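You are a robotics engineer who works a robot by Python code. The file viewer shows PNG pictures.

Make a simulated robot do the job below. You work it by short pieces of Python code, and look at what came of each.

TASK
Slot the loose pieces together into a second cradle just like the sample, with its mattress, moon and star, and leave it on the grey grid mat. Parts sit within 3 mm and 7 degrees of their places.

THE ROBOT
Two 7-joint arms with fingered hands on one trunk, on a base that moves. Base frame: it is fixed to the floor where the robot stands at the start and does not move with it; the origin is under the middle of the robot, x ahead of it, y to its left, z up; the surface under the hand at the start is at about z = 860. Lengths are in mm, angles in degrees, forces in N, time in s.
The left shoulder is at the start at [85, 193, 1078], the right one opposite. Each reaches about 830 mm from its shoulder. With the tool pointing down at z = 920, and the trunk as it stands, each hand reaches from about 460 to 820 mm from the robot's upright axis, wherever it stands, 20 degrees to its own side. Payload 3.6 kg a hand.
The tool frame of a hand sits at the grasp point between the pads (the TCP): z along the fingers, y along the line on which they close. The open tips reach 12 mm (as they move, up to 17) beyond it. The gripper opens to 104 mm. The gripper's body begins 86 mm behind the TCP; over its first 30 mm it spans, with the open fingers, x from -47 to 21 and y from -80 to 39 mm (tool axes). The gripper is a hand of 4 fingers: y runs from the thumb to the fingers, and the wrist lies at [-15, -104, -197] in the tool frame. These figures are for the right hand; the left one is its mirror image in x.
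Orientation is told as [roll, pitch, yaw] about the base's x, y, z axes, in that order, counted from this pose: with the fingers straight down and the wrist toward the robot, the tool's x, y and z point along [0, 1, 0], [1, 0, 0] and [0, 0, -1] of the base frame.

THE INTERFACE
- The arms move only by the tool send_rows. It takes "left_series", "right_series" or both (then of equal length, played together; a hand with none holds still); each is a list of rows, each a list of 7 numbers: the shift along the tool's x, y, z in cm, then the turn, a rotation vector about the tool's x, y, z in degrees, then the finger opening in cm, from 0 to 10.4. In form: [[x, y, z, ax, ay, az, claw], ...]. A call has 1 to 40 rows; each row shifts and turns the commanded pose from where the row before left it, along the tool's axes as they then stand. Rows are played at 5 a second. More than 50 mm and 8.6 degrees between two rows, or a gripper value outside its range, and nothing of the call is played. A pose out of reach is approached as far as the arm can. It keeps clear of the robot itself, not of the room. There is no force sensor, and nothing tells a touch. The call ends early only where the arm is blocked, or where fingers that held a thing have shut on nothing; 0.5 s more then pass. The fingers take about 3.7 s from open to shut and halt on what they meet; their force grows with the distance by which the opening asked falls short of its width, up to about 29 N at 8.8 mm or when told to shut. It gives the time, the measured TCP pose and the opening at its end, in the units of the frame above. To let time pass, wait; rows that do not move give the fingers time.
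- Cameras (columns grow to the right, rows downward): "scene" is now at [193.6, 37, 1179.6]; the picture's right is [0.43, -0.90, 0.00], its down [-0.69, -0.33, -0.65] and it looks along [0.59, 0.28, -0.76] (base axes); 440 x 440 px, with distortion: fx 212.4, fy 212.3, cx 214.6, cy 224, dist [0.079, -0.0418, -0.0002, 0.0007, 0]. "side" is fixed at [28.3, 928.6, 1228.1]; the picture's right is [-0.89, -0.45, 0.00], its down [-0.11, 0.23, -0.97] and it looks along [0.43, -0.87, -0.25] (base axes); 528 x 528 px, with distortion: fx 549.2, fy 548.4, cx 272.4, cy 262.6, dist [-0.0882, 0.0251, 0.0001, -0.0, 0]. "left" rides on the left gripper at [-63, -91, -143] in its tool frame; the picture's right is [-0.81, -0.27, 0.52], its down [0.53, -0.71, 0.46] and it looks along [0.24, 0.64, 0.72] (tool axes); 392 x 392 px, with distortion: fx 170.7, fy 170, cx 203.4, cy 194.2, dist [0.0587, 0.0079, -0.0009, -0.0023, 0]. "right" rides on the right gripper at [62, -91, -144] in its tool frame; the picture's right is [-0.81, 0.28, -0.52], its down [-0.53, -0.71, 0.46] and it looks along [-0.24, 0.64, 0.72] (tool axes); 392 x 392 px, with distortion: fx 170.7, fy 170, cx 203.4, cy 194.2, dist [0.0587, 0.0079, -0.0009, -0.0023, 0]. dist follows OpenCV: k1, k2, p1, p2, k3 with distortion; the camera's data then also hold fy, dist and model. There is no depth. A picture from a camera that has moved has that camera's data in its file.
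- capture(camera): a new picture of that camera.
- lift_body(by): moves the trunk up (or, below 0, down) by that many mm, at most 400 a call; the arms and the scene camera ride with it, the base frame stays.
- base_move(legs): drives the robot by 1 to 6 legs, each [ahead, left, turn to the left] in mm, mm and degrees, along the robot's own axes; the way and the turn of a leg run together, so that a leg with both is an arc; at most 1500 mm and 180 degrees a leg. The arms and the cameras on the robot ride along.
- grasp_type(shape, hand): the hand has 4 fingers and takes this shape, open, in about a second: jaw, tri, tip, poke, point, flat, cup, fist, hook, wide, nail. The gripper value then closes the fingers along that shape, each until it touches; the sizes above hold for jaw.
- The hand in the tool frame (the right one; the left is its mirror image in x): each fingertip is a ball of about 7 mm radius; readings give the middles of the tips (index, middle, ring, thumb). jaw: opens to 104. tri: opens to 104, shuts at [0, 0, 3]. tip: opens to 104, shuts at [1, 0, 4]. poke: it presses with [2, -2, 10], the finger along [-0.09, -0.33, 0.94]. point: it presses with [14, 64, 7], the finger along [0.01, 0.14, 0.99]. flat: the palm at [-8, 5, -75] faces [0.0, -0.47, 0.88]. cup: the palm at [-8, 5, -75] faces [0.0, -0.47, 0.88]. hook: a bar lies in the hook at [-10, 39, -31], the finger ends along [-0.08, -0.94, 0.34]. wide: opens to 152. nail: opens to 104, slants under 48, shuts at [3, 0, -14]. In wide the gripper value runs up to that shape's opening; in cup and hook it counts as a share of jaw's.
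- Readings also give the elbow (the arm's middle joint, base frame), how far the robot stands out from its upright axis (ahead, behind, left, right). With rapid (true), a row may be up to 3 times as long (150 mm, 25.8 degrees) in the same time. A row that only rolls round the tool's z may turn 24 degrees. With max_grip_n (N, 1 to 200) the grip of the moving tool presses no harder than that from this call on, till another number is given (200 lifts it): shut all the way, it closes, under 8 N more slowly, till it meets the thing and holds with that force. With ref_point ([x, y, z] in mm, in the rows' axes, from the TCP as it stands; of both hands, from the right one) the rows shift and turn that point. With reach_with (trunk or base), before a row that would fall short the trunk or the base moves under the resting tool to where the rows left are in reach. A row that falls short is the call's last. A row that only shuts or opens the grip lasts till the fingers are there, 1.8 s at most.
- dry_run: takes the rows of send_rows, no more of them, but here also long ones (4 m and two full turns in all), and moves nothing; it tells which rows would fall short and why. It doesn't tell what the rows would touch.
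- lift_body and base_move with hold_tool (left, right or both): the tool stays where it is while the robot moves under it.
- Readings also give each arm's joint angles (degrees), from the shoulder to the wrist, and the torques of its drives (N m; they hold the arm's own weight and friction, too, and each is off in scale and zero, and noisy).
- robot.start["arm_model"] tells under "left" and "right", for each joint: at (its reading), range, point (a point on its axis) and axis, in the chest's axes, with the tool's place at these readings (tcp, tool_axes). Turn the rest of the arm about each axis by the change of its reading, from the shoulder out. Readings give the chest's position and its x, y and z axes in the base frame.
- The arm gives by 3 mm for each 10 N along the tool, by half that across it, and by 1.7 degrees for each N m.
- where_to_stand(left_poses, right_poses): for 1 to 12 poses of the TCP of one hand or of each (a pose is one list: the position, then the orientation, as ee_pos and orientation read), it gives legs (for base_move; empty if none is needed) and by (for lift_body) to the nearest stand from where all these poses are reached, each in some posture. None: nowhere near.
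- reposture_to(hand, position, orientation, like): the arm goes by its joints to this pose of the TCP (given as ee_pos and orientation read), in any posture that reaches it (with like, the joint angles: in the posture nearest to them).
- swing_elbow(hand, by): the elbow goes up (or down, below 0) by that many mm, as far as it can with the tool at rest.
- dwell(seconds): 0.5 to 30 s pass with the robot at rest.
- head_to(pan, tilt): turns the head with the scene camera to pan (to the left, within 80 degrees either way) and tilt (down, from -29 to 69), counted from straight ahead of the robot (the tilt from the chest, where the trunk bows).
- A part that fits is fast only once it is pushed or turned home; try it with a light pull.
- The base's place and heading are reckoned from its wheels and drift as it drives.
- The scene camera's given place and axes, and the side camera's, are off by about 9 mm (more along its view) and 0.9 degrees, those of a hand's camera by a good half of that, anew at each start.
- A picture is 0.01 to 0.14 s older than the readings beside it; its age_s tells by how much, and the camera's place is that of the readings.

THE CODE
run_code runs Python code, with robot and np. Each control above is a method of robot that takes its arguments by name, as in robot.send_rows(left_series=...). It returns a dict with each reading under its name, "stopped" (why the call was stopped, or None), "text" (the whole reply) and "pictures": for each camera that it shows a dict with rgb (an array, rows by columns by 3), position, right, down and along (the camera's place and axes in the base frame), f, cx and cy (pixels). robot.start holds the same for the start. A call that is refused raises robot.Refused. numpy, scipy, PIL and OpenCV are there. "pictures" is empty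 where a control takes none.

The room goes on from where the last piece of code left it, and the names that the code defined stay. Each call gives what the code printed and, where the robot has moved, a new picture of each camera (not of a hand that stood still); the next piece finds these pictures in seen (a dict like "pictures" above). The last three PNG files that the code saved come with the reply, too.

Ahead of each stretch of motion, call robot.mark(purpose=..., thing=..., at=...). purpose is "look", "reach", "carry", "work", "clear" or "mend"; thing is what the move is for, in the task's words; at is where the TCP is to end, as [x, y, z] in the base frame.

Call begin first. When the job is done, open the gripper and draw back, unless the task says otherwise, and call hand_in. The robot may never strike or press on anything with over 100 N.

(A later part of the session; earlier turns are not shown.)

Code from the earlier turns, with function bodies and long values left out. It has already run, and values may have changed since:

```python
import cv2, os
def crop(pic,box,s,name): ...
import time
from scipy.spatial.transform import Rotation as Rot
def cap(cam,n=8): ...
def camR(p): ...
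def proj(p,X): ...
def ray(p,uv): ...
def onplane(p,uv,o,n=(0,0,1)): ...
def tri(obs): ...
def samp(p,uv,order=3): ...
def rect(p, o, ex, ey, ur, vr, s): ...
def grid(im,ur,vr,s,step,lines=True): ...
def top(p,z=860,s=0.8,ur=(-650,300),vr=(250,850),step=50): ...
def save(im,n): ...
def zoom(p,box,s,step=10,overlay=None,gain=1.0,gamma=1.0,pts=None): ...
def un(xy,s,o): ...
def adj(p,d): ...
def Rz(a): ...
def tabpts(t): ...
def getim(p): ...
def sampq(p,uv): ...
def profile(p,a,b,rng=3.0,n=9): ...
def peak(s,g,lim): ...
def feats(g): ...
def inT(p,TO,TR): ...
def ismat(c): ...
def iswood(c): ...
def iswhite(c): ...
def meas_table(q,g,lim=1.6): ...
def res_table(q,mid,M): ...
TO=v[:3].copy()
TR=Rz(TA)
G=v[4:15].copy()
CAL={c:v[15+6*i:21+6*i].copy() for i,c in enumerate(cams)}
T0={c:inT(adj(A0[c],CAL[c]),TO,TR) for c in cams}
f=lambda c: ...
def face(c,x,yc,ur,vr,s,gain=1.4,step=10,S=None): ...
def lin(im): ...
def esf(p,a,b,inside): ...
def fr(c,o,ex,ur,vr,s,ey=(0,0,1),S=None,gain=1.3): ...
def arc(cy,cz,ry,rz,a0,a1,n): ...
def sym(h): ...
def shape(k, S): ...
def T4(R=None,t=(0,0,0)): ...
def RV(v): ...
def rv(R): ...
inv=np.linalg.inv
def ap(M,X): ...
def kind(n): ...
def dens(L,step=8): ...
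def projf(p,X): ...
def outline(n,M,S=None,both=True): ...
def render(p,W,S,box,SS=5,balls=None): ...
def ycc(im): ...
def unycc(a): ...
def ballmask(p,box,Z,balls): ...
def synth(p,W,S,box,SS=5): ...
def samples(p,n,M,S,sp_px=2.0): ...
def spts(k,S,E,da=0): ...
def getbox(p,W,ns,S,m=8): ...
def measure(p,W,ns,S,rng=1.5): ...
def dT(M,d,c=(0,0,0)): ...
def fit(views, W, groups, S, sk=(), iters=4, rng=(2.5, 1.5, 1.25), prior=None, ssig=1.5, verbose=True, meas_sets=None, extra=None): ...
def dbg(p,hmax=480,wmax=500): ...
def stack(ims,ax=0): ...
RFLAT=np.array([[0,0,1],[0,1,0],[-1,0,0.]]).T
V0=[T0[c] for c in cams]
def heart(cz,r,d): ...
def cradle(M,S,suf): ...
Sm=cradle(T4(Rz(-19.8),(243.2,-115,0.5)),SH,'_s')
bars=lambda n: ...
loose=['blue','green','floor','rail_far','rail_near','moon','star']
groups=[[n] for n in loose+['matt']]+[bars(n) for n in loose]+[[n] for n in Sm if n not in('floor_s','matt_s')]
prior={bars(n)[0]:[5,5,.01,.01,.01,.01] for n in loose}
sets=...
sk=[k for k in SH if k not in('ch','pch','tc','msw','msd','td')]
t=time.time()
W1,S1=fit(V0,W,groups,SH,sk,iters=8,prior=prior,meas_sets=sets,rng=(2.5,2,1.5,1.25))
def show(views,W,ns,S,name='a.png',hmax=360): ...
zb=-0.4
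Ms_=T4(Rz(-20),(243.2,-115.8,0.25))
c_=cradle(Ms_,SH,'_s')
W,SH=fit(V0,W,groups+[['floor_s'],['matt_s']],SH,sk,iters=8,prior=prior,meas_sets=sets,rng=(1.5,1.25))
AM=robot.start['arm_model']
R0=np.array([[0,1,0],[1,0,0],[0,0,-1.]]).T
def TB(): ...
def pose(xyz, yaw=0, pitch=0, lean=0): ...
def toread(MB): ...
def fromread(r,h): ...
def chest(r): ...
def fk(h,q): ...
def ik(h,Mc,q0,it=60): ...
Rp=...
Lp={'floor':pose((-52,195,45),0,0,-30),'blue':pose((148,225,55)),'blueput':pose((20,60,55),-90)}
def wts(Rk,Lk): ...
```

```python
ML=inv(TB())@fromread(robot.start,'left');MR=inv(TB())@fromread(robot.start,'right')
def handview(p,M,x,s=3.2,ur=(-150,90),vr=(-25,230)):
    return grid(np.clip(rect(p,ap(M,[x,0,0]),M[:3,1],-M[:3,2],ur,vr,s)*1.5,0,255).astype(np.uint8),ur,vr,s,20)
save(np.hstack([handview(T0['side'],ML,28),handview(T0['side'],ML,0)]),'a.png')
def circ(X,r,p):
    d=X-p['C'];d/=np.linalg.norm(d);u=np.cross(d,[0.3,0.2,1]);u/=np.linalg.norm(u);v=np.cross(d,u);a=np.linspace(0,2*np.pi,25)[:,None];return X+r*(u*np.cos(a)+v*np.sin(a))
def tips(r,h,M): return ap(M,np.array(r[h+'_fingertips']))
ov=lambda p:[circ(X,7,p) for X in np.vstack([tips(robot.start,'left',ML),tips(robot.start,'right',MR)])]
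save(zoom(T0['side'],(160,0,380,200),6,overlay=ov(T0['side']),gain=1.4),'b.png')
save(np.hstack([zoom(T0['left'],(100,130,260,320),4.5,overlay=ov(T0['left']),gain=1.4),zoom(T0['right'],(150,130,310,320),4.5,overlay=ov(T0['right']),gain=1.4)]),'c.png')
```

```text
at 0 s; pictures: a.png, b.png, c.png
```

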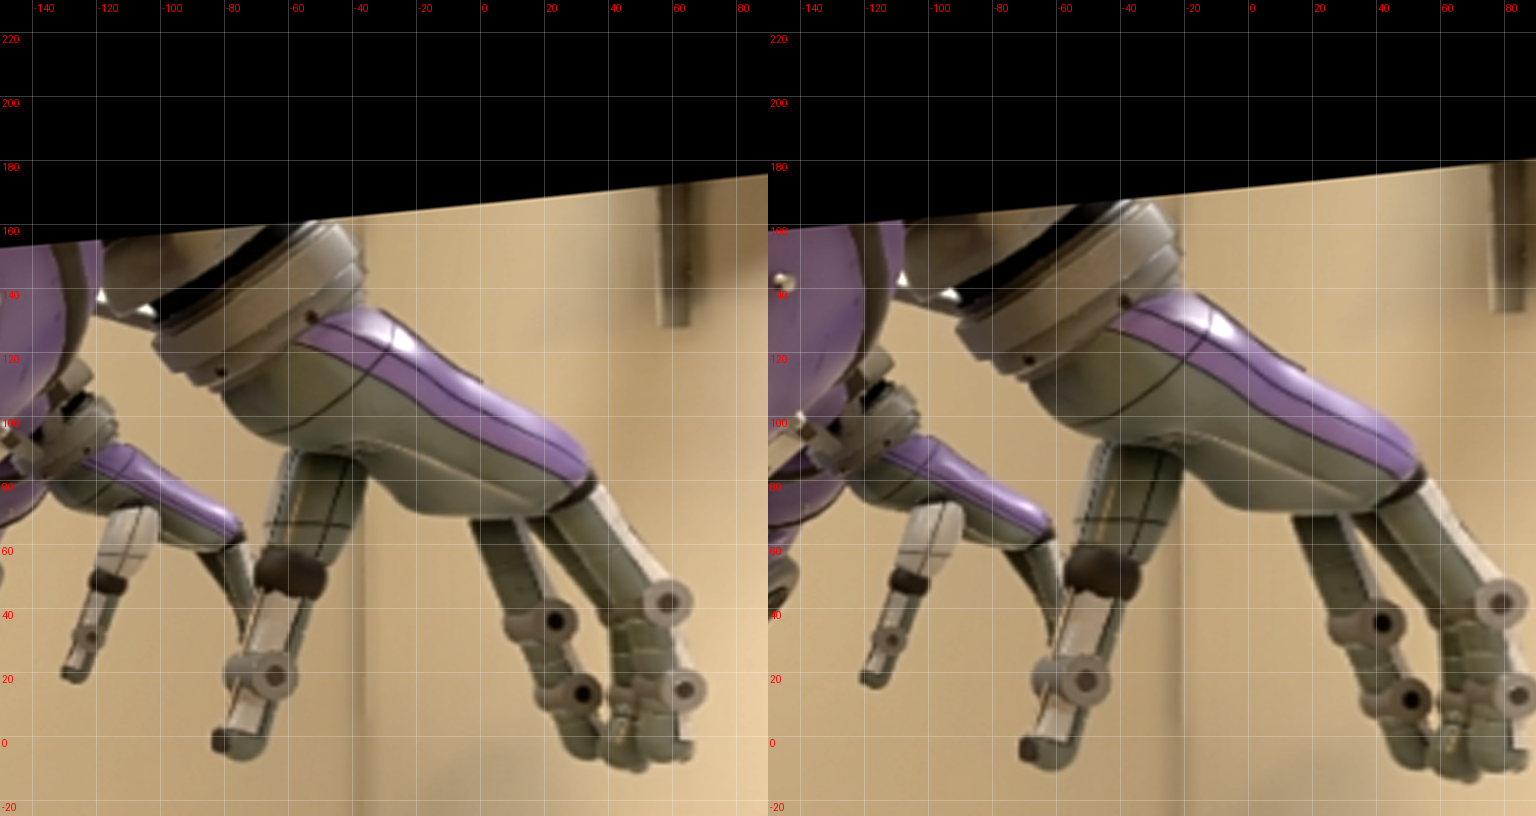

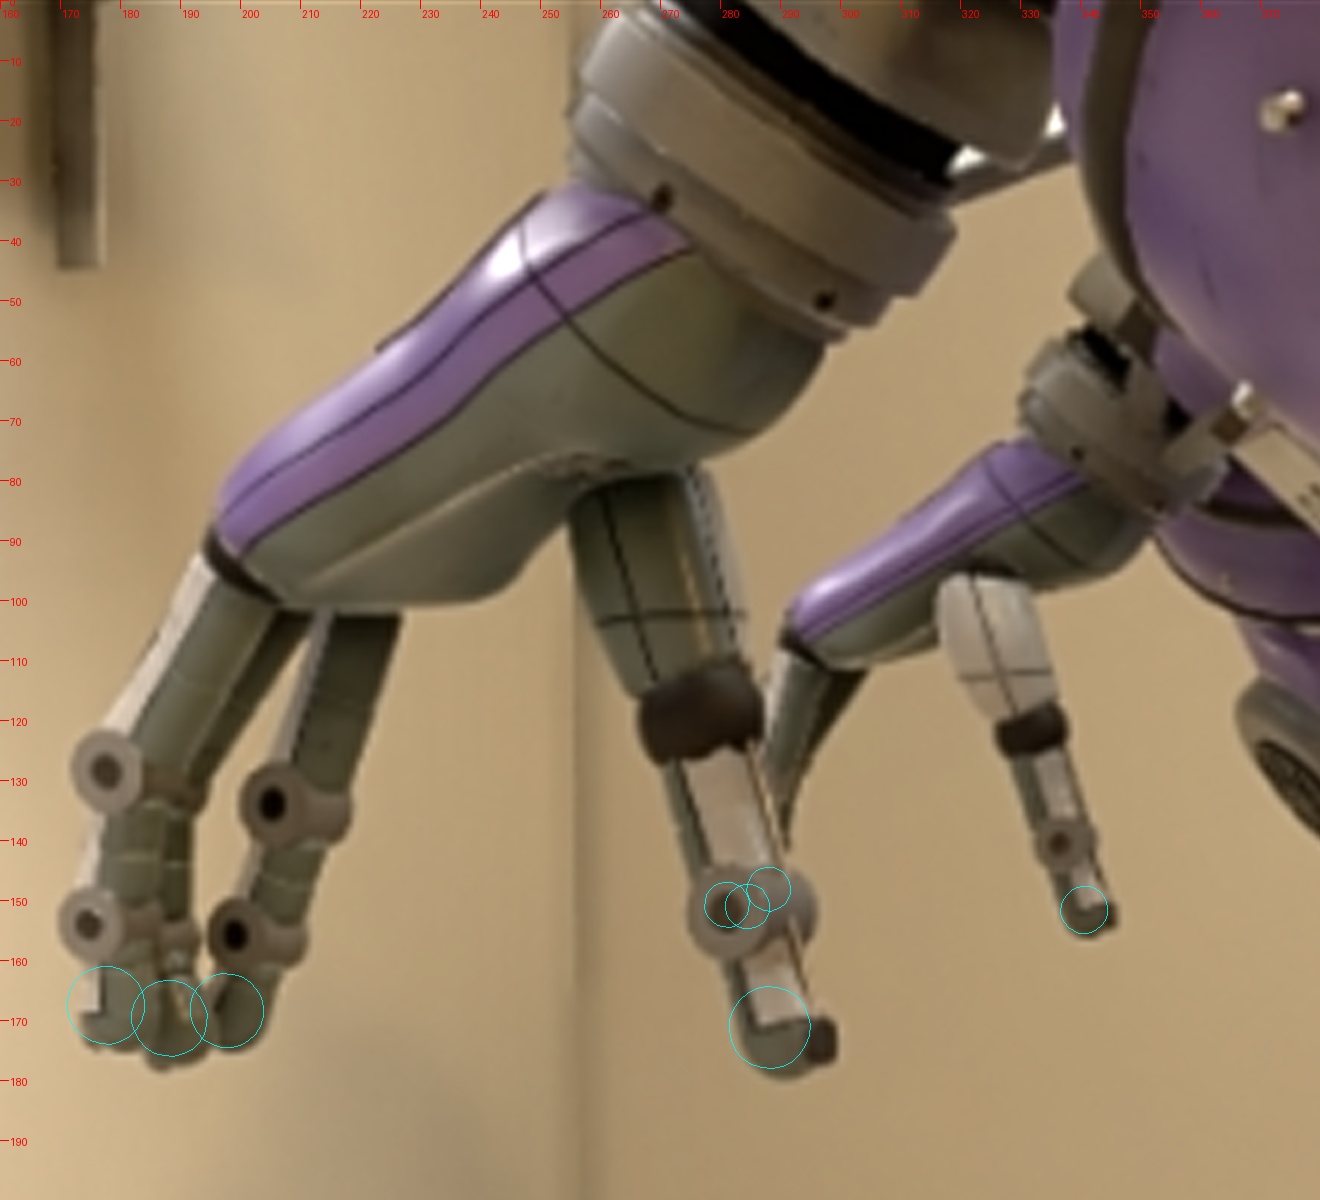

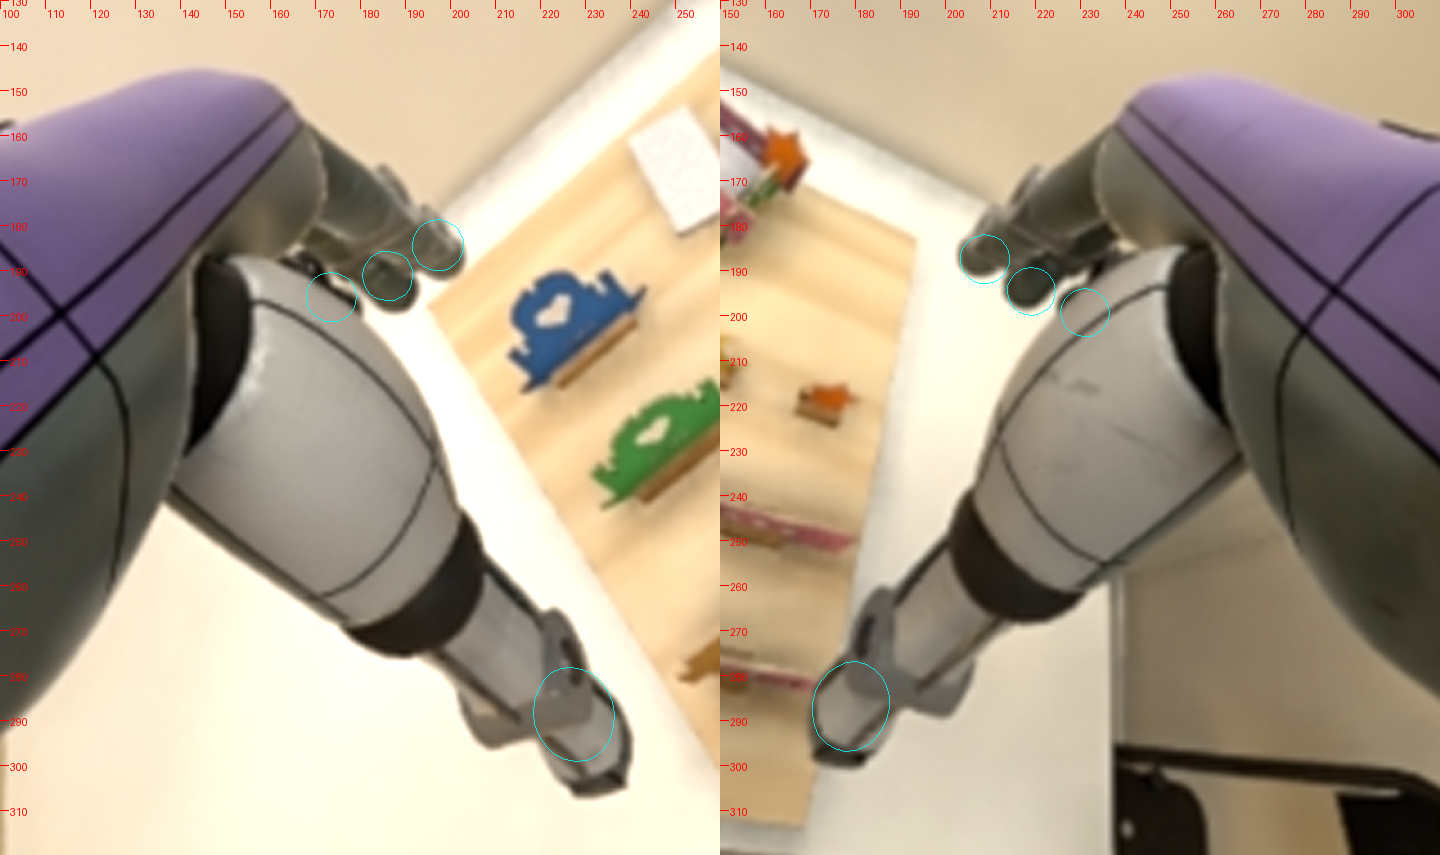

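```python
print('wheel',tri([(T0['scene'],(172,420)),(T0['side'],(447,505))]))
print('table edge',onplane(T0['scene'],[(220,303),(430,348),(200,134),(400,152)],-6.4))
def handballs(h,w):
    f=w/104;B=[]
    def seg(a,b,r0,r1,n):
        for t in np.linspace(0,1,n): B.append([*(np.array(a)*(1-t)+np.array(b)*t),r0+(r1-r0)*t])
    ty=w/2+7;dz=12*f*(1-f)
    for mcp,xp,xd,xt,zt in[((12,17,-72),14,9,6,3.5),((-10,24,-78),-10,-11,-11,4),((-34,23,-78),-36,-31,-27.5,0)]:
        pip=(xp,28+24*f,-32-6*f+dz/2);dip=(xd,ty+9*(1-f),-12-2*f+dz);tip=(xt,ty,zt+dz)
        seg(mcp,pip,10,10,6);seg(pip,dip,9,9,4);seg(dip,tip,8.5,7,4)
    mid=(2,-24-22*f,-50);dip=(0,-ty-5+8*f,-17+dz)
    seg((4,-33,-88),mid,16,13,5);seg(mid,dip,11,10,5);seg(dip,(0,-ty,2.5+dz),9,7.5,4)
    for x in(-28,-12,3): seg((x,12,-87),(x*0.6-5,-45,-119),19,28,7)
    seg((-15,-62,-142),(-15,-104,-197),43,52,4)
    B=np.array(B)
    if h=='left': B[:,0]*=-1
    return B
def hb(h,M,w,camb=True):
    B=handballs(h,w)
    if camb: B=np.vstack([B,[62*(1 if h=='right' else -1),-97,-151,26]])
    return np.c_[ap(M,B[:,:3]),B[:,3]]
def clear(A,B): return (np.linalg.norm(A[:,None,:3]-B[None,:,:3],axis=2)-A[:,None,3]-B[None,:,3]).min()
CH0=inv(T4(Rz(-0.1),(2,1.4,0)))@chest(robot.start)
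def chestT(x,y,hd,lift=0): return T4(Rz(hd),(x,y,-TO[2]+lift))@CH0
Rp.update(blueins=pose((205,225,33),90),mattL=pose((212,91,15),75,0,20),putF=pose((52,0,50)),putstar=pose((20,-60,100)))
Lp.update(floor=pose((-52,265,45),0,0,35),floorR=pose((-52,185,45),0,0,-30),matt=pose((212,91,15),-105),mattput=pose((20,0,40),0))
for st in[(-447,-95,-11,0),(-419,52,-11,0),(-409,100,-11,0),(-390,200,-11,0),(-450,100,0,0),(-450,160,0,0),(-450,160,0,100),(-430,200,0,100)]:
    print(st);Ci=inv(chestT(*st))
    for h,Pp in(('right',Rp),('left',Lp)):
        o=[]
        for k,M in Pp.items():
            q,e,mg=ik(h,Ci@M,AM[h]['at']);d=np.linalg.norm(ap(Ci@M,[15*(1 if h=='left' else -1),-104,-197])-AM[h]['point'][1]);o.append('%s %d/%s'%(k,d,'%d'%mg if e<1 else 'X'))
        print('   ',h,'; '.join(o))
```

```text
wheel (array([-307.8 ,  -28.82, -273.58]), array([ -3.09,   8.5 , -10.74,  -0.03]))
table edge [[-145.11  -85.17   -6.4 ]
 [-132.28 -360.3    -6.4 ]
 [ 326.03   85.96   -6.4 ]
 [ 361.84 -450.99   -6.4 ]]
(-447, -95, -11, 0)
    right green 592/X; hold 417/20; railN 253/2; railF 326/18; star 406/37; putN 405/17; putmoon 480/7; matt 665/X; blueins 750/X; mattL 615/X; putF 452/17; putstar 398/27
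    left floor 356/18; blue 408/37; blueput 375/29; floorR 173/X; matt 591/4; mattput 253/2
(-419, 52, -11, 0)
    right green 475/X; hold 314/15; railN 232/X; railF 303/13; star 396/34; putN 294/11; putmoon 366/25; matt 589/X; blueins 653/X; mattL 530/X; putF 351/23; putstar 311/14
    left floor 219/X; blue 347/22; blueput 343/22; floorR 191/X; matt 554/1; mattput 302/X
(-409, 100, -11, 0)
    right green 440/X; hold 289/10; railN 245/0; railF 311/14; star 404/27; putN 265/4; putmoon 334/20; matt 569/X; blueins 625/X; mattL 508/X; putF 325/18; putstar 293/10
    left floor 178/X; blue 338/20; blueput 345/14; floorR 219/X; matt 550/X; mattput 331/X
(-390, 200, -11, 0)
    right green 380/X; hold 261/4; railN 298/12; railF 350/17; star 440/7; putN 231/X; putmoon 285/9; matt 543/X; blueins 578/X; mattL 477/X; putF 294/11; putstar 282/8
    left floor 116/X; blue 344/8; blueput 372/X; floorR 296/X; matt 556/X; mattput 404/X
(-450, 100, 0, 0)
    right green 436/X; hold 289/9; railN 254/2; railF 319/16; star 412/24; putN 264/4; putmoon 331/19; matt 570/X; blueins 623/X; mattL 508/X; putF 325/17; putstar 295/11
    left floor 232/X; blue 415/6; blueput 423/X; floorR 285/X; matt 628/X; mattput 396/X
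(-450, 160, 0, 0)
    right green 410/X; hold 282/8; railN 292/10; railF 350/23; star 442/12; putN 252/2; putmoon 311/14; matt 565/X; blueins 605/X; mattL 500/X; putF 316/15; putstar 297/11
    left floor 213/X; blue 427/X; blueput 445/X; floorR 329/X; matt 641/X; mattput 440/X
(-450, 160, 0, 100)
    right green 418/X; hold 293/10; railN 305/13; railF 360/26; star 449/16; putN 257/3; putmoon 292/10; matt 573/X; blueins 610/X; mattL 511/X; putF 320/16; putstar 284/9
    left floor 241/X; blue 429/X; blueput 446/X; floorR 340/X; matt 648/X; mattput 445/X
(-430, 200, 0, 100)
    right green 386/X; hold 276/7; railN 321/17; railF 370/27; star 456/7; putN 238/X; putmoon 264/4; matt 554/X; blueins 582/X; mattL 490/X; putF 300/12; putstar 274/6
    left floor 220/X; blue 422/X; blueput 448/X; floorR 359/X; matt 641/X; mattput 465/X
at 0 s; pictures: none, as the robot has not moved
```

```python
rng_=np.random.default_rng(0)
def ikall(h,Mc,n=14):
    lo,hi=np.array(AM[h]['range']).T;o={}
    for i in range(n):
        q0=lo+(hi-lo)*rng_.uniform(0.1,0.9,7);q0[:4]=np.array([110,50,-40 if h=='right' else 40,100])+rng_.normal(0,15,4)
        q,e,mg=ik(h,Mc,q0,50)
        if e<1:
            k=(int(np.sign(q[4])),int(np.sign(q[5])),int(np.sign(q[6])) if abs(q[6])>100 else 0)
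            if k not in o or mg>o[k][1]: o[k]=(q,mg)
    return o
for st in[(-447,-95,-11,0),(-419,52,-11,0),(-440,52,-11,100)]:
    print(st);Ci=inv(chestT(*st))
    for h,Pp in(('right',Rp),('left',Lp)):
        for k,M in Pp.items():
            if k in('putF','putstar','railF','putN'): continue
            o=ikall(h,Ci@M);print('  ',h,k,' | '.join('%s m%d'%(np.round(q).astype(int),mg) for q,mg in sorted(o.values(),key=lambda a:a[0][5])))
```

```text
(-447, -95, -11, 0)
   right green 
   right hold [129  -2 -91 104  58 -91  95] m20 | [ 137   -3  -98  104 -116   83  -81] m20
   right railN [125  40 -88 142  56 -91  90] m2 | [ 130   40  -93  142 -123   87  -88] m2
   right star [118  35 -79 107  56 -79  60] m35 | [ 128   36  -91  107 -120   72 -115] m37
   right putmoon [142 -16 -86  85  71 -91  90] m7 | [ 146  -15  -89   85 -105   87  -89] m7
   right matt 
   right blueins 
   right mattL 
   left floor [ 155   20  103  119  -89 -102 -111] m12 | [-14  47  74 119 102 -78  13] m25 | [  -8   46   72  119  -80   82 -166] m5 | [156  20 103 119  90 101  69] m13
   left blue [121 -15  79 106 -53 -93 -75] m7 | [ 70  77 -20 106  65 -77  31] m37 | [  90   83  -45  106 -111   71 -146] m25 | [137 -16  96 106 116  78  96] m7
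   left blueput [ 85  72 -35 114 110 -82 -40] m29 | [ -6 107  40 114 -49  59 126] m29 | [159 -22 122 114  79  98  22] m0
   left floorR 
   left matt [ 128    6  103   33  -76 -110 -128] m4 | [ 116   36  -61   33  103 -102  -94] m12 | [120  37 -76  33 -65  98  85] m16 | [131   7 113  33  95 108  51] m7
   left mattput [121  62 -80 142  58 -95  87] m2 | [-13 125  49 142  63 -72 100] m2 | [ 123   62  -83  142 -122   94  -92] m2
(-419, 52, -11, 0)
   right green [117  -6 -79  87  89 -65 -11] m17 | [ 169  -22 -135   87 -153  -28  -79] m0 | [ 146   -8 -110   87  -50   35  156] m15
   right hold [126  26 -88 128  56 -91  91] m15 | [ 134   26  -96  128 -121   85  -85] m15
   right railN 
   right star [110  57 -69 109  62 -73  41] m34 | [ 122   59  -84  109 -114   66 -136] m34
   right putmoon [142  12 -85 116  73 -92  94] m22
   right matt [118  -9 -69  36  95 -71 -47] m14 | [124  -8 -89  35 -64  64 131] m15
   right blueins 
   right mattL [116   4 -78  68  78 -56 -30] m26 | [ 112    3  -72   68 -108   60  149] m22
   left floor 
   left blue [104  68 -58 121  58 -87  59] m22 | [ 111   69  -67  121 -120   84 -119] m22
   left blueput [102  53 -54 122  96 -76 -14] m22 | [ -4 138  33 122 -32  29 131] m8
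   left floorR 
   left matt [ 135  -18  115   57  -82 -102 -129] m5 | [111  32 -61  57 104 -90 -70] m24 | [118  34 -77  57 -65  84 108] m31 | [138 -17 120  57  93 100  51] m6
   left mattput [137  28 -97 131  65 -97 113] m12 | [ 141   27 -100  131 -114   94  -65] m12
(-440, 52, -11, 100)
   right green [105  -6 -83  79  82 -60 -20] m16 | [ 125   -8 -107   79  -71   38  157] m14
   right hold [105  26 -87 122  36 -90  82] m22 | [ 122   24 -104  122 -137   79  -84] m22
   right railN [ 85  71 -69 139  39 -68  61] m5 | [ -29  116   38  139 -146   52  -94] m5 | [  77   70  -59  139 -141   70 -122] m5
   right star [ 81  46 -45 102  45 -73  30] m41 | [ 121   54 -100  102 -123   51 -129] m40
   right putmoon [129  11 -93 116  57 -89  96] m26 | [ 135   11  -99  116 -120   83  -81] m27
   right matt 
   right blueins 
   right mattL [105  -2 -75  55  72 -50 -42] m21 | [110  -1 -87  55 -98  44 140] m22
   left floor [ 143    7  129  140  -65  -98 -127] m3 | [ -9  36  43 140  73 -63  28] m3 | [  -8   35   43  140 -107   64 -153] m3 | [147  10 131 140 114  93  51] m3
   left blue [ 67  53 -29 116  38 -87  47] m28
   left blueput [ 81  48 -47 117  83 -75 -24] m27 | [  76   44  -39  117 -100   81  155] m17
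   left floorR 
   left matt [102  22 -51  40  91 -89 -84] m26 | [108  25 -70  40 -72  82  95] m32 | [122 -11 113  40 104  94  55] m12
   left mattput [  48  -12  -28  126  -28 -111   22] m4 | [ 103   29  -84  126   36 -105   99] m10 | [ 127   27 -108  126 -132   90  -64] m17 | [  49  -10  -29  126  153  112 -156] m3
at 0 s; pictures: none, as the robot has not moved
```

```python
ST=(-421,42,-11,0);Ci=inv(chestT(*ST))
qLp=ik('left',inv(chestT(-447,-95,-11))@pose((-52,257,41),0,0,40),AM['left']['at'])
print(qLp)
for ln in(0,10,20,30,50): print(ln,ik('left',inv(chestT(-447,-95,-11))@pose((-52,257,41),0,0,ln),AM['left']['at']),ik('left',Ci@pose((-52,257,41),0,0,ln),AM['left']['at']))
qRg=np.array([117,-6,-79,87,89,-65,-11.]);qLb=np.array([104,68,-58,121,58,-87,59.])
def Rgrasp(sz,sx,sR):
    z=np.array([sz,0,0.]);x=np.array([0,sx,0.]);return T4(np.c_[x,np.cross(z,x),z],-7*z+sR*x)
GL=pose((0,32,12),0,0,40)
def ang(A,B): return np.linalg.norm(rv(A[:3,:3].T@B[:3,:3]))
out=[]
for sz in(1,-1):
  for sx in(1,-1):
    GR=Rgrasp(sz,sx,-8);print(sz,sx,'clear',clear(hb('left',GL,3),hb('right',GR,75)),clear(hb('left',GL,25),hb('right',GR,58)))
    cand=[]
    for i in range(4000):
        F=T4(Rot.random(random_state=i).as_matrix(),(10,70,150));L_=F@GL;R_=F@GR
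        c=ang(L_,GL)+ang(L_,Lp['blue'])+ang(R_,Rp['green'])+0.5*ang(R_,Lp['blue'])
        if L_[2,2]<0 and R_[2,2]<0: cand.append((c,i,F))
    cand.sort(key=lambda a:a[0]);n=0
    for c,i,F in cand[:150]:
        ql,el,ml=ik('left',Ci@F@GL,qLb,30)
        if el>1 or ml<10: continue
        qr,er,mr=ik('right',Ci@F@GR,qRg,30)
        if er>1 or mr<10: continue
        n+=1
        if n<7: print('  c%d i%d'%(c,i),np.round(ql),'%d'%ml,np.round(qr),'%d'%mr,'wL',np.round(ap(F@GL,[15,-104,-197])),'wR',np.round(ap(F@GR,[-15,-104,-197])))
```

```text
(array([128.09, 128.16, -96.75, 117.46, 126.79, -51.33,  -1.1 ]), np.float64(1.25862256372761e-13), np.float64(18.83691196971401))
0 (array([105.96, 126.55, -73.33, 140.06,  78.89, -50.73,  33.49]), np.float64(1.6371109360819072e-13), np.float64(3.938249464279181)) (array([ 92.99, 117.05, -53.72, 144.  ,  66.45, -63.75,  71.41]), np.float64(144.4049279586102), np.float64(0.0))
10 (array([109.16, 128.1 , -77.74, 134.55,  92.59, -46.16,  23.23]), np.float64(3.906433261924021e-13), np.float64(9.45208319753229)) (array([102.86, 121.88, -66.67, 144.  ,  71.26, -52.87,  64.21]), np.float64(122.88495167597372), np.float64(0.0))
20 (array([114.18, 128.48, -83.34, 128.85, 106.07, -45.49,  12.93]), np.float64(3.420812533876269e-13), np.float64(15.14577897436331)) (array([104.76, 125.76, -74.07, 144.  ,  78.23, -41.2 ,  56.57]), np.float64(93.00516359436041), np.float64(0.0))
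30 (array([121.03, 128.33, -89.93, 123.12, 117.4 , -47.85,   4.77]), np.float64(1.3130607879264985e-13), np.float64(18.6720451319174)) (array([103.34, 128.06, -79.85, 144.  ,  89.94, -29.85,  45.04]), np.float64(56.70486291884419), np.float64(0.0))
50 (array([ 134.92,  128.14, -103.62,  111.97,  134.85,  -55.16,   -5.19]), np.float64(1.765368322191251e-13), np.float64(18.863508685976342)) (array([ 121.11,  129.78, -101.98,  141.19,  121.94,  -29.39,   13.21]), np.float64(4.560851685762264e-13), np.float64(2.812826903331427))
1 1 clear 27.016019329388016 23.419567719472496
  c221 i1848 [105.  72. -45. 126. 104. -74.  76.] 17 [ 57.  -7. -76. 130. -75. -83.  38.] 14 wL [  1. 255. 320.] wR [-218.   88.  127.]
  c224 i1403 [ 145.   51.  -76.  123.   97. -102.   94.] 13 [ 49.  -6. -73. 130. -80. -79.  75.] 13 wL [-33. 127. 391.] wR [-217.   81.  113.]
  c224 i3847 [141.  54. -72. 127.  94. -99.  88.] 16 [ 49.  -7. -75. 123. -91. -80.  79.] 15 wL [-45. 141. 385.] wR [-210.  106.   93.]
  c233 i647 [ 150.   46.  -80.  127.   93. -105.   94.] 10 [ 45.  -7. -73. 123. -93. -76.  92.] 16 wL [-65.  96. 389.] wR [-208.  104.   84.]
  c236 i2566 [110.  72. -46. 133.  94. -74.  67.] 11 [  55.   -6.  -79.  114. -102.  -83.   67.] 16 wL [-36. 236. 333.] wR [-191.  128.   54.]
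  c247 i522 [ 86.  86. -43. 129. 120. -42.  49.] 15 [ 62.  -1. -81. 126. -82. -80.  31.] 17 wL [ -4. 301. 249.] wR [-211.   89.   89.]
1 -1 clear 19.489324818472802 16.01697603833385
  c219 i2560 [138.  54. -68. 126.  93. -95.  70.] 17 [146.  -1. -88. 126.  60. -95. -27.] 18 wL [-38. 146. 385.] wR [-179.   88.  280.]
  c220 i3847 [141.  54. -72. 127.  94. -99.  88.] 16 [139.   8. -82. 131.  60. -88. -47.] 12 wL [-45. 141. 385.] wR [-169.   41.  292.]
  c221 i2651 [138.  54. -70. 121.  99. -97.  77.] 18 [143.   5. -82. 124.  71. -89. -45.] 20 wL [ -8. 153. 387.] wR [-153.   65.  313.]
  c222 i3429 [138.  56. -66. 134.  87. -95.  75.] 10 [147.  -3. -92. 129.  52. -99. -24.] 14 wL [-72. 149. 374.] wR [-196.   86.  252.]
  c222 i2867 [133.  58. -63. 127.  94. -92.  66.] 17 [149.  -5. -89. 122.  64. -97. -28.] 17 wL [-32. 167. 378.] wR [-176.  108.  280.]
  c224 i686 [132.  57. -64. 120. 100. -92.  62.] 23 [149.  -4. -87. 116.  73. -96. -34.] 18 wL [  3. 173. 379.] wR [-155.  114.  304.]
-1 1 clear 25.253442155552925 21.597779184666607
  c237 i41 [128.  61. -57. 134.  87. -86.  56.] 10 [111.  12. -62.  72. 125. -95.  68.] 19 wL [-60. 179. 365.] wR [140. -99. 236.]
  c240 i369 [  55.   -6.  -65.  130. -111. -104.   30.] 10 [135.   3. -74.  77. 111. -93.  -8.] 22 wL [-200.  -67.  135.] wR [ 66.  27. 369.]
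  c244 i1836 [  50.   -5.  -63.  128. -114.  -97.   34.] 15 [132.   7. -71.  82. 109. -89.  -8.] 26 wL [-198.  -67.  112.] wR [ 57.   7. 366.]
  c252 i2252 [  45.    4.  -64.  129. -117.  -89.   39.] 14 [126.  14. -66.  95. 102. -80.  -3.] 34 wL [-199.  -42.   67.] wR [ 28. -33. 355.]
-1 -1 clear -15.969533545793725 -14.064976982501218
  c273 i2013 [ 71.  66. -21. 114. 129. -59.   9.] 30 [  87.   -6.  -28.   56.  136. -101.  -52.] 14 wL [ 63. 304. 225.] wR [166. -91.  97.]
  c277 i1994 [ 47.  60.  -5. 116. 135. -50.   4.] 27 [  93.   -5.  -34.   52.  134. -102.  -39.] 12 wL [ 44. 319. 152.] wR [177. -86. 122.]
  c285 i3697 [ 65.  48. -11. 103. 130. -73.   5.] 33 [ 82.   1. -29.  73. 128. -87. -38.] 23 wL [106. 302. 172.] wR [ 133. -122.  118.]
  c285 i1893 [ 85.  71. -31. 120. 124. -56.  -8.] 24 [  91.   -2.  -33.   63.  135. -100.  -76.] 14 wL [ 37. 286. 276.] wR [ 161. -104.  152.]
  c285 i368 [ 76.  52. -20. 103. 129. -76.  -5.] 35 [ 81.   2. -28.  77. 128. -86. -53.] 24 wL [111. 289. 222.] wR [ 124. -129.  131.]
  c285 i3497 [ 54.  41.  -5. 102. 145. -68. -36.] 18 [104.   8. -47.  76. 123. -89. -42.] 26 wL [ 97. 302. 104.] wR [128. -96. 257.]
at 0 s; pictures: none, as the robot has not moved
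```

```python
def partballs(n,M,S=None,step=3):
    t,Ls,Ds=shape(kind(n),S or SH);L=Ls[0];a=L.min(0);b=L.max(0)
    P_=[(y,z) for y in np.arange(a[0],b[0],step) for z in np.arange(a[1],b[1],step) if cv2.pointPolygonTest(L.astype(np.float32),(float(y),float(z)),False)>0]
    P_=np.vstack([P_,dens(L,step)]);xs=[0] if t<5 else [-t/2+1.5,t/2-1.5]
    return np.vstack([np.c_[ap(M,np.c_[np.full(len(P_),x),P_]),np.full(len(P_),1.5)] for x in xs])
C_=cradle(np.eye(4),SH,'')
for sR in(0,-5,-10):
    Rb=hb('right',pose((0,sR,33)),58)
    print(sR,'green',clear(hb('right',pose((0,sR,33)),66),partballs('green',C_['green'])),[(ln,round(clear(Rb,hb('left',pose((0,60,48),-90,0,ln),3)),1),round(clear(Rb,hb('left',pose((0,60,48),-90,0,ln),14)),1)) for ln in(-40,-20,0,20,40)])
for ln,sR in((40,-8),(50,-8),(55,-8),(50,-4)):
    GL=pose((0,36,10),0,0,ln);GR=Rgrasp(1,-1,sR)
    Bl=hb('left',T4(None,(0,0,29))@GL,30)
    print(ln,sR,clear(hb('left',GL,3),hb('right',GR,75)),clear(hb('left',GL,20),hb('right',GR,58)),'lowest',(Bl[:,2]-Bl[:,3]).min())
GL=pose((0,36,10),0,0,45);GR=Rgrasp(1,-1,-8)
for i in(2867,686,2651):
    F=T4(Rot.random(random_state=i).as_matrix(),(10,70,150));print(F[:3,:3],toread(F@GL),toread(F@GR))
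# family: right hand with yaw, lean
for pos in[(30,110,130),(40,150,150)]:
  for yw in(60,75,90,105):
    for ln in(20,35,50):
      for pt in(0,20):
        R_=pose(pos,yw,pt,ln);F=R_@inv(GR);L_=F@GL
        ql,el,ml=ik('left',Ci@L_,[133,58,-63,127,94,-92,66],30);qr,er,mr=ik('right',Ci@R_,qRg,30)
        if el<1 and er<1 and min(ml,mr)>12: print(pos,yw,ln,pt,np.round(ql),'%d'%ml,np.round(qr),'%d'%mr,'%d %d'%(ang(L_,GL),ang(L_,Lp['blue'])),'wL',np.round(ap(L_,[15,-104,-197])),'wR',np.round(ap(R_,[-15,-104,-197])))
```

```text
0 green 13.302748497327968 [(-40, np.float64(-4.2), np.float64(-4.2)), (-20, np.float64(-1.1), np.float64(-3.5)), (0, np.float64(-1.4), np.float64(-3.8)), (20, np.float64(-2.3), np.float64(-4.8)), (40, np.float64(-1.2), np.float64(-3.2))]
-5 green 8.511473294080957 [(-40, np.float64(0.5), np.float64(0.5)), (-20, np.float64(3.8), np.float64(1.3)), (0, np.float64(3.4), np.float64(0.9)), (20, np.float64(2.6), np.float64(0.1)), (40, np.float64(3.8), np.float64(1.8))]
-10 green 3.8538852990937116 [(-40, np.float64(5.2), np.float64(5.2)), (-20, np.float64(8.8), np.float64(6.3)), (0, np.float64(8.3), np.float64(5.8)), (20, np.float64(7.5), np.float64(5.0)), (40, np.float64(8.8), np.float64(6.7))]
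40 -8 23.290636036611126 20.55894428896601 lowest 12.436559671796058
50 -8 24.791924211995678 20.986408818525653 lowest 9.350580521139218
55 -8 23.910456303158625 20.08942110367127 lowest 8.060589837489868
50 -4 27.375378987179367 23.71395887160314 lowest 9.350580521139218
[[ 0.93  0.37 -0.05]
 [-0.35  0.8  -0.49]
 [-0.14  0.47  0.87]] [22.755000853796695, 93.95525767059868, 175.6798672729216, -16.58026806836291, 7.936629339748486, -20.452797377641] [6.455265272239505, 78.83125303465954, 154.73749148259134, -73.67313074311552, 60.58210923386292, 83.8613290040141]
[[ 0.89  0.45  0.07]
 [-0.36  0.8  -0.47]
 [-0.26  0.39  0.88]] [26.70712459864977, 94.23717358090238, 173.00937644644893, -20.843572467575708, 15.315051911395463, -22.219312047990943] [7.310726854062102, 78.98349478428145, 155.0064589689046, -56.210025494392006, 61.64590770208893, 98.27474676798872]
[[ 0.94  0.27  0.22]
 [-0.13  0.86 -0.5 ]
 [-0.32  0.44  0.84]] [21.931075082074983, 95.86463616467773, 174.17995127072703, -17.43805136321693, 18.66703205388766, -8.09733265686903] [5.606282445398704, 77.78861708961308, 155.74740723124572, -53.865407596454716, 57.12700678770004, 113.42033503165742]
at 0 s; pictures: none, as the robot has not moved
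```

```python
lib2=r'''
from scipy.spatial.transform import Slerp
def interp(A,B,t): return T4(A[:3,:3]@RV(rv(A[:3,:3].T@B[:3,:3])*t),A[:3,3]*(1-t)+B[:3,3]*t)
def path(A,wps,v=36,w=7.5,blend=0.35,n=None,ramp=2.0):
    # smooth path through waypoints; v mm, w deg per row at the most (v may be a list per leg)
    P_=[A]+list(wps);vs=np.broadcast_to(v,len(wps))
    d=np.array([max(np.linalg.norm(b[:3,3]-a[:3,3])/vv,ang(a,b)/w,1e-3) for a,b,vv in zip(P_[:-1],P_[1:],vs)]);c=np.r_[0,np.cumsum(d)];Ttot=c[-1]
    def lin_(s):
        i=min(max(np.searchsorted(c,s)-1,0),len(d)-1);return interp(P_[i],P_[i+1],(s-c[i])/d[i])
    def at(s):
        for i in range(1,len(P_)-1):
            r=blend*min(d[i-1],d[i])
            if abs(s-c[i])<r:
                u=(s-c[i]+r)/(2*r);return interp(interp(lin_(c[i]-r),P_[i],u),interp(P_[i],lin_(c[i]+r),u),u)
        return lin_(s)
    N=n or max(1,int(np.ceil(Ttot+min(ramp,Ttot))));tr=min(ramp,N/2)
    tt=np.linspace(0,N,N*20+1);vel=np.minimum(1,np.minimum(tt,N-tt)/max(tr,1e-6));s=np.r_[0,np.cumsum((vel[1:]+vel[:-1])/2)];s=s/s[-1]*Ttot
    return [at(x) for x in s[20::20]]
def torows(A,Ps,g0,g1):
    rows=[];N=len(Ps)
    for i,B in enumerate(Ps):
        Dm=inv(A)@B;g=g1[i] if np.ndim(g1) else g1
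        rows.append([*map(float,np.round(Dm[:3,3]/10,5)),*map(float,np.round(rv(Dm),5)),float(round(g/10,3))]);A=B
    return rows
def cmdT(h): return inv(TB())@CMD[h]
def measT(h): return inv(TB())@fromread(LAST,h)
def report(hs):
    for h in hs:
        A=cmdT(h);B=measT(h)
        print(h,'at',B[:3,3],'meas-cmd',B[:3,3]-A[:3,3],rv(B@inv(A)),'grip',LAST[h+'_grip_width'],'q',np.round(LAST[h+'_joint angles']))
def move(purpose=None,thing=None,dry=False,kw={},**hs):
    # hs: left=(poses,grip)
    N=max(len(v[0]) for v in hs.values());a=dict(kw);ends={}
    for h,(Ps,g) in hs.items():
        if np.ndim(g): g=list(g)+[g[-1]]*(N-len(g))
        Ps=list(Ps)+[Ps[-1]]*(N-len(Ps));a[h+'_series']=torows(cmdT(h),Ps,GRIP[h],g);ends[h]=(Ps[-1],g[-1] if np.ndim(g) else g)
    if dry:
        r=robot.dry_run(**{k:v for k,v in a.items() if k.endswith('series')});print('DRY',N,'rows:',r['text']);return r
    robot.mark(purpose=purpose,thing=thing,at=[float(round(x,1)) for x in(TB()@ends[list(hs)[0]][0])[:3,3]])
    r=robot.send_rows(**a);LAST.update({k:v for k,v in r.items() if k!='pictures'})
    for h,(M,g) in ends.items(): CMD[h]=TB()@M;GRIP[h]=g
    print('rows',N,'t',r['time'],'stopped',r['stopped']);report(hs);LOG.append((dict(LAST),dict(CMD)))
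    if r['stopped']: print(r['text']);raise RuntimeError('stopped')
    return r
def up(M,z,x=0,y=0): return T4(None,(x,y,z))@M
def camT(p): return T4(p['R'],p['C'])
def setcam(p,M): p['R']=M[:3,:3].copy();p['C']=M[:3,3].copy()
def allballs(cam=None,grow=1.5):
    B=np.vstack([hb(h,measT(h),max(0,LAST[h+'_grip_width']),h!=cam) for h in('left','right')]);o=[B]
    for h in('left','right'):
        e=ap(inv(TB()),LAST[h+'_elbow']);w=ap(measT(h),[15 if h=='left' else -15,-104,-197])
        o.append([[*(w+(e-w)*t),55] for t in np.linspace(0,1,8)])
    B=np.vstack(o);B[:,3]+=grow;return B
def localize(p,sets,sig=(2,0.4),coarse=False,verbose=True):
    M0=camT(p);x=np.zeros(6);K,a,b=feats(G);mid=(a+b)/2;pr=np.repeat(sig,3).astype(float);getim(p)
    N=p['rgb'].shape[0]
    for it,lim in enumerate(([4,3] if coarse else [])+[2.2,1.5,1.2]):
        Mt=meas_table(p,G,lim)
        if len(Mt) and p.get('balls') is not None:
            d=mid[Mt[:,0].astype(int)]-p['C'];L=np.linalg.norm(d,axis=1);d/=L[:,None];B=p['balls'];v=B[:,:3]-p['C'];k=np.linalg.norm(v,axis=1)>B[:,3]+1;v=v[k];t=d@v.T
            Mt=Mt[~(((v**2).sum(1)[None]-t**2<B[k,3]**2)&(t>0)&(t<L[:,None])).any(1)]
        m={}
        if lim<=3:
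            for st in sets: m.update(measure(p,W,st,SH,2.5 if lim>2 else 1.25))
        Xs={n:ap(W[n],spts(kind(n),SH,e['E'])) for n,e in m.items()}
        def res(x):
            q=dict(p);setcam(q,M0@T4(RV(x[3:]),x[:3]))
            return np.concatenate([res_table(q,mid,Mt)/0.12]+[((projf(q,Xs[n])-e['uv'])*e['n']).sum(1)*e['w']*0.7 for n,e in m.items()])
        r0=res(x);J=np.stack([(res(x+np.eye(6)[i]*1e-3)-r0)/1e-3 for i in range(6)],1);dx=np.zeros(6)
        for k in range(15):
            r=r0+J@dx;w=1/(1+(r/max(1.5,8-k*1.5))**2);Hd=J.T@(J*w[:,None]);H=Hd+np.diag(1/pr**2);dx=-np.linalg.solve(H,J.T@(w*r0)+x/pr**2)
        x=x+dx;setcam(p,M0@T4(RV(x[3:]),x[:3]))
    p['H']=Hd;p['_Mt']=Mt
    if verbose: print(' loc',p['cam'],len(Mt),sum(len(e['d']) for e in m.values()),'d',x,'sd',np.sqrt(np.diag(inv(H))),'med %.2f'%(np.median(np.abs(r)) if len(r) else -1))
def look(cs=('scene','side','left','right'),n=4,coarse=False,sig=(2,0.4),loc=True):
    V={}
    for c in cs:
        p=cap(c,n);p=inT(adj(p,CAL[c]),*((TO0,TR0) if c=='side' else (TO,TR)));p['balls']=allballs(c);p['stand']=STAND;p['read']=dict(LAST);p['cmd']=dict(CMD)
        if c=='side': setcam(p,SIDE)
        elif loc: localize(p,STATIC,sig,coarse);HIST.append({k:p[k] for k in('cam','position','right','down','along','R','C','H','stand','read','cmd')})
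        V[c]=p
    return V
'''
exec(lib2)
LAST={k:v for k,v in robot.start.items() if k not in('pictures','arm_model')};LOG=[];HIST=[];STAND=0
CMD={h:fromread(LAST,h) for h in('left','right')};GRIP={'left':104,'right':104}
TO0=TO.copy();TR0=TR.copy();SIDE=camT(T0['side']);WSTART=dict(W)
STATIC=[list(s) for s in sets]
for c in['scene','left','right']:
    p=dict(T0[c]);p['balls']=allballs(c);localize(p,STATIC);p.update(stand=0,read=dict(LAST),cmd=dict(CMD));HIST.append({k:p[k] for k in('cam','position','right','down','along','R','C','H','stand','read','cmd')})
GL=pose((0,36,10),0,0,45)
Lg=T4(None,(-52,225,29.1))@GL
PL=path(cmdT('left'),[up(Lg,50,0,5)])
move(dry=True,left=(PL,30))
p=T0['side'];B=allballs();save(zoom(p,(140,0,400,200),5,0,overlay=[circ(b[:3],b[3]-1.5,p) for b in B[:80]]),'a.png')
```

```text
loc scene 239 2156 d [ 0.06  0.03  0.01  0.   -0.01  0.  ] sd [0.11 0.1  0.06 0.01 0.01 0.  ] med 0.18
 loc left 194 1206 d [-0.03 -0.16 -0.   -0.01  0.    0.02] sd [0.25 0.2  0.16 0.02 0.03 0.01] med 0.17
 loc right 155 1218 d [-0.2  -0.09 -0.22  0.    0.03 -0.02] sd [0.31 0.34 0.17 0.03 0.04 0.02] med 0.15
DRY 9 rows: every row is in reach
left fingertips at the last pose, as now bent (base frame): [[379.0, 436.0, 959.0], [378.0, 447.0, 946.0], [376.0, 462.0, 937.0], [263.0, 418.0, 955.0]]
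at 0 s; pictures: scene, side, a.png
```

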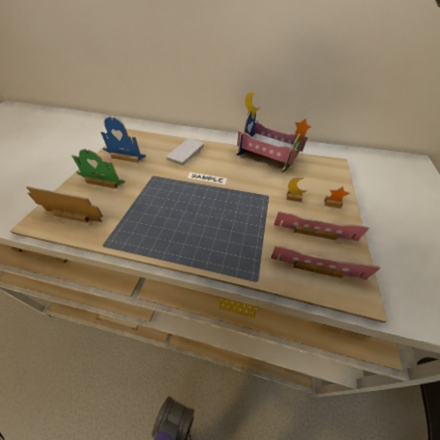

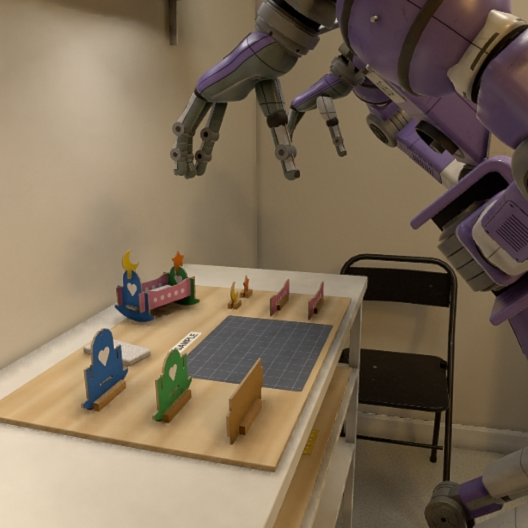

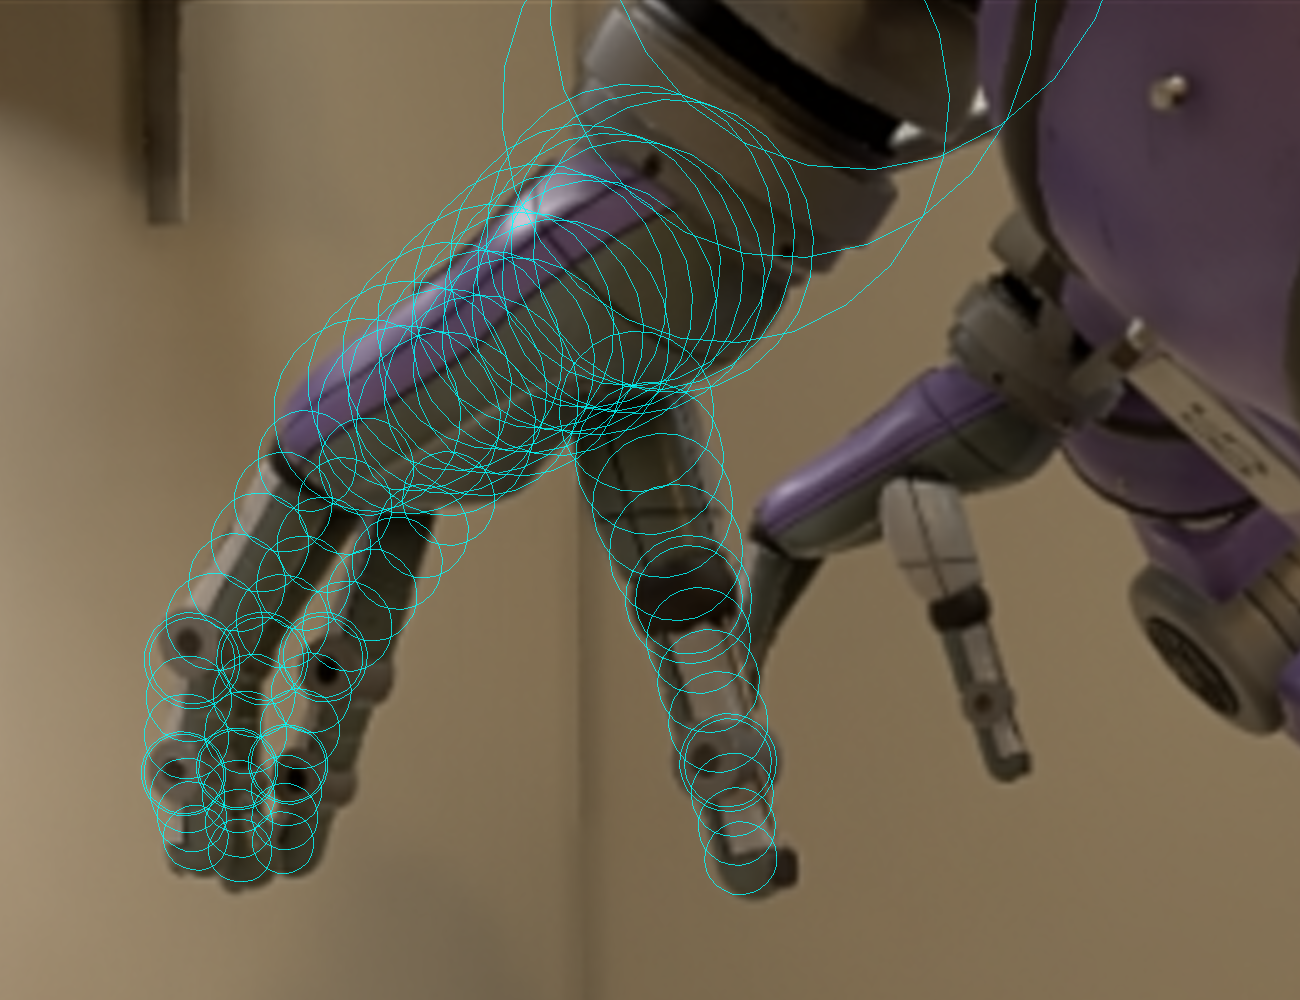

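```python
PL=path(cmdT('left'),[up(Lg,50,0,5)],n=12)
r=move('reach','floor plate of the cradle',left=(PL,30))
print(r['text'])
V=look(('scene','side','left'),coarse=True)
save(zoom(V['left'],(0,0,392,392),3,20,overlay=[circ(X,7,V['left']) for X in tips(LAST,'left',measT('left'))]),'a.png')
```

```text
rows 12 t 2.8 stopped None
left at [-52.68 265.16  88.83] meas-cmd [-0.68 -0.84 -0.27] [0.1  0.1  0.01] grip 28.8 q [121. 128. -88. 113. 138. -55.  -3.]
time: 2.8
left_ee_pos: [320.4, 430.6, 956.1]
left_orientation: [-44.9, 0.1, 11.0]
left_grip_width: 28.8
left_shape: jaw
left_fingertips: [[-6.6, 21.7, 4.3], [11.1, 21.7, 3.6], [26.8, 22.5, -0.6], [0.1, -23.4, 2.7]]
left_joint angles: [121.2, 127.7, -87.6, 113.1, 138.4, -55.3, -3.3]
left_joint torques: [-1.8, 1.11, 7.21, 0.0, 0.54, 0.38, 0.04]
left_elbow: [-82.6, 456.6, 1086.9]
right_ee_pos: [419.3, -23.1, 1179.9]
right_orientation: [0.0, 0.0, 0.0]
right_grip_width: 103.8
right_shape: jaw
right_fingertips: [[5.9, 57.3, 2.7], [-11.5, 58.4, 4.1], [-27.6, 58.5, -0.8], [0.8, -58.7, 1.9]]
right_joint angles: [154.2, 23.1, -62.9, 105.9, -89.3, 115.2, -98.5]
right_joint torques: [7.83, 0.16, 2.93, -1.63, -0.81, -0.09, 0.0]
right_elbow: [334.9, -292.2, 1241.6]
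left joints allow a turn about the tool's z of: [110.0, -190.0]
trunk travel left (down, up): [-308.0, 229.0]
robot x, y, heading: [2.0, 1.4, -0.1]
stands out: [495.0, 283.0, 629.0, 360.0]
chest position: [69.4, 0.9, 1088.0]
chest axes: [[0.8303, 0.0001, -0.5573], [0.0, 1.0, 0.0001], [0.5573, -0.0001, 0.8303]]
head pan, tilt: [25.6, 49.6]
 loc scene 238 2147 d [-0.06 -0.   -0.01  0.   -0.    0.  ] sd [0.11 0.1  0.06 0.01 0.01 0.  ] med 0.19
 loc left 199 1345 d [-2.91 -0.61 -1.76  0.21 -0.    0.12] sd [0.09 0.08 0.08 0.01 0.01 0.01] med 0.20
at 3 s; pictures: scene, left, side, a.png
```

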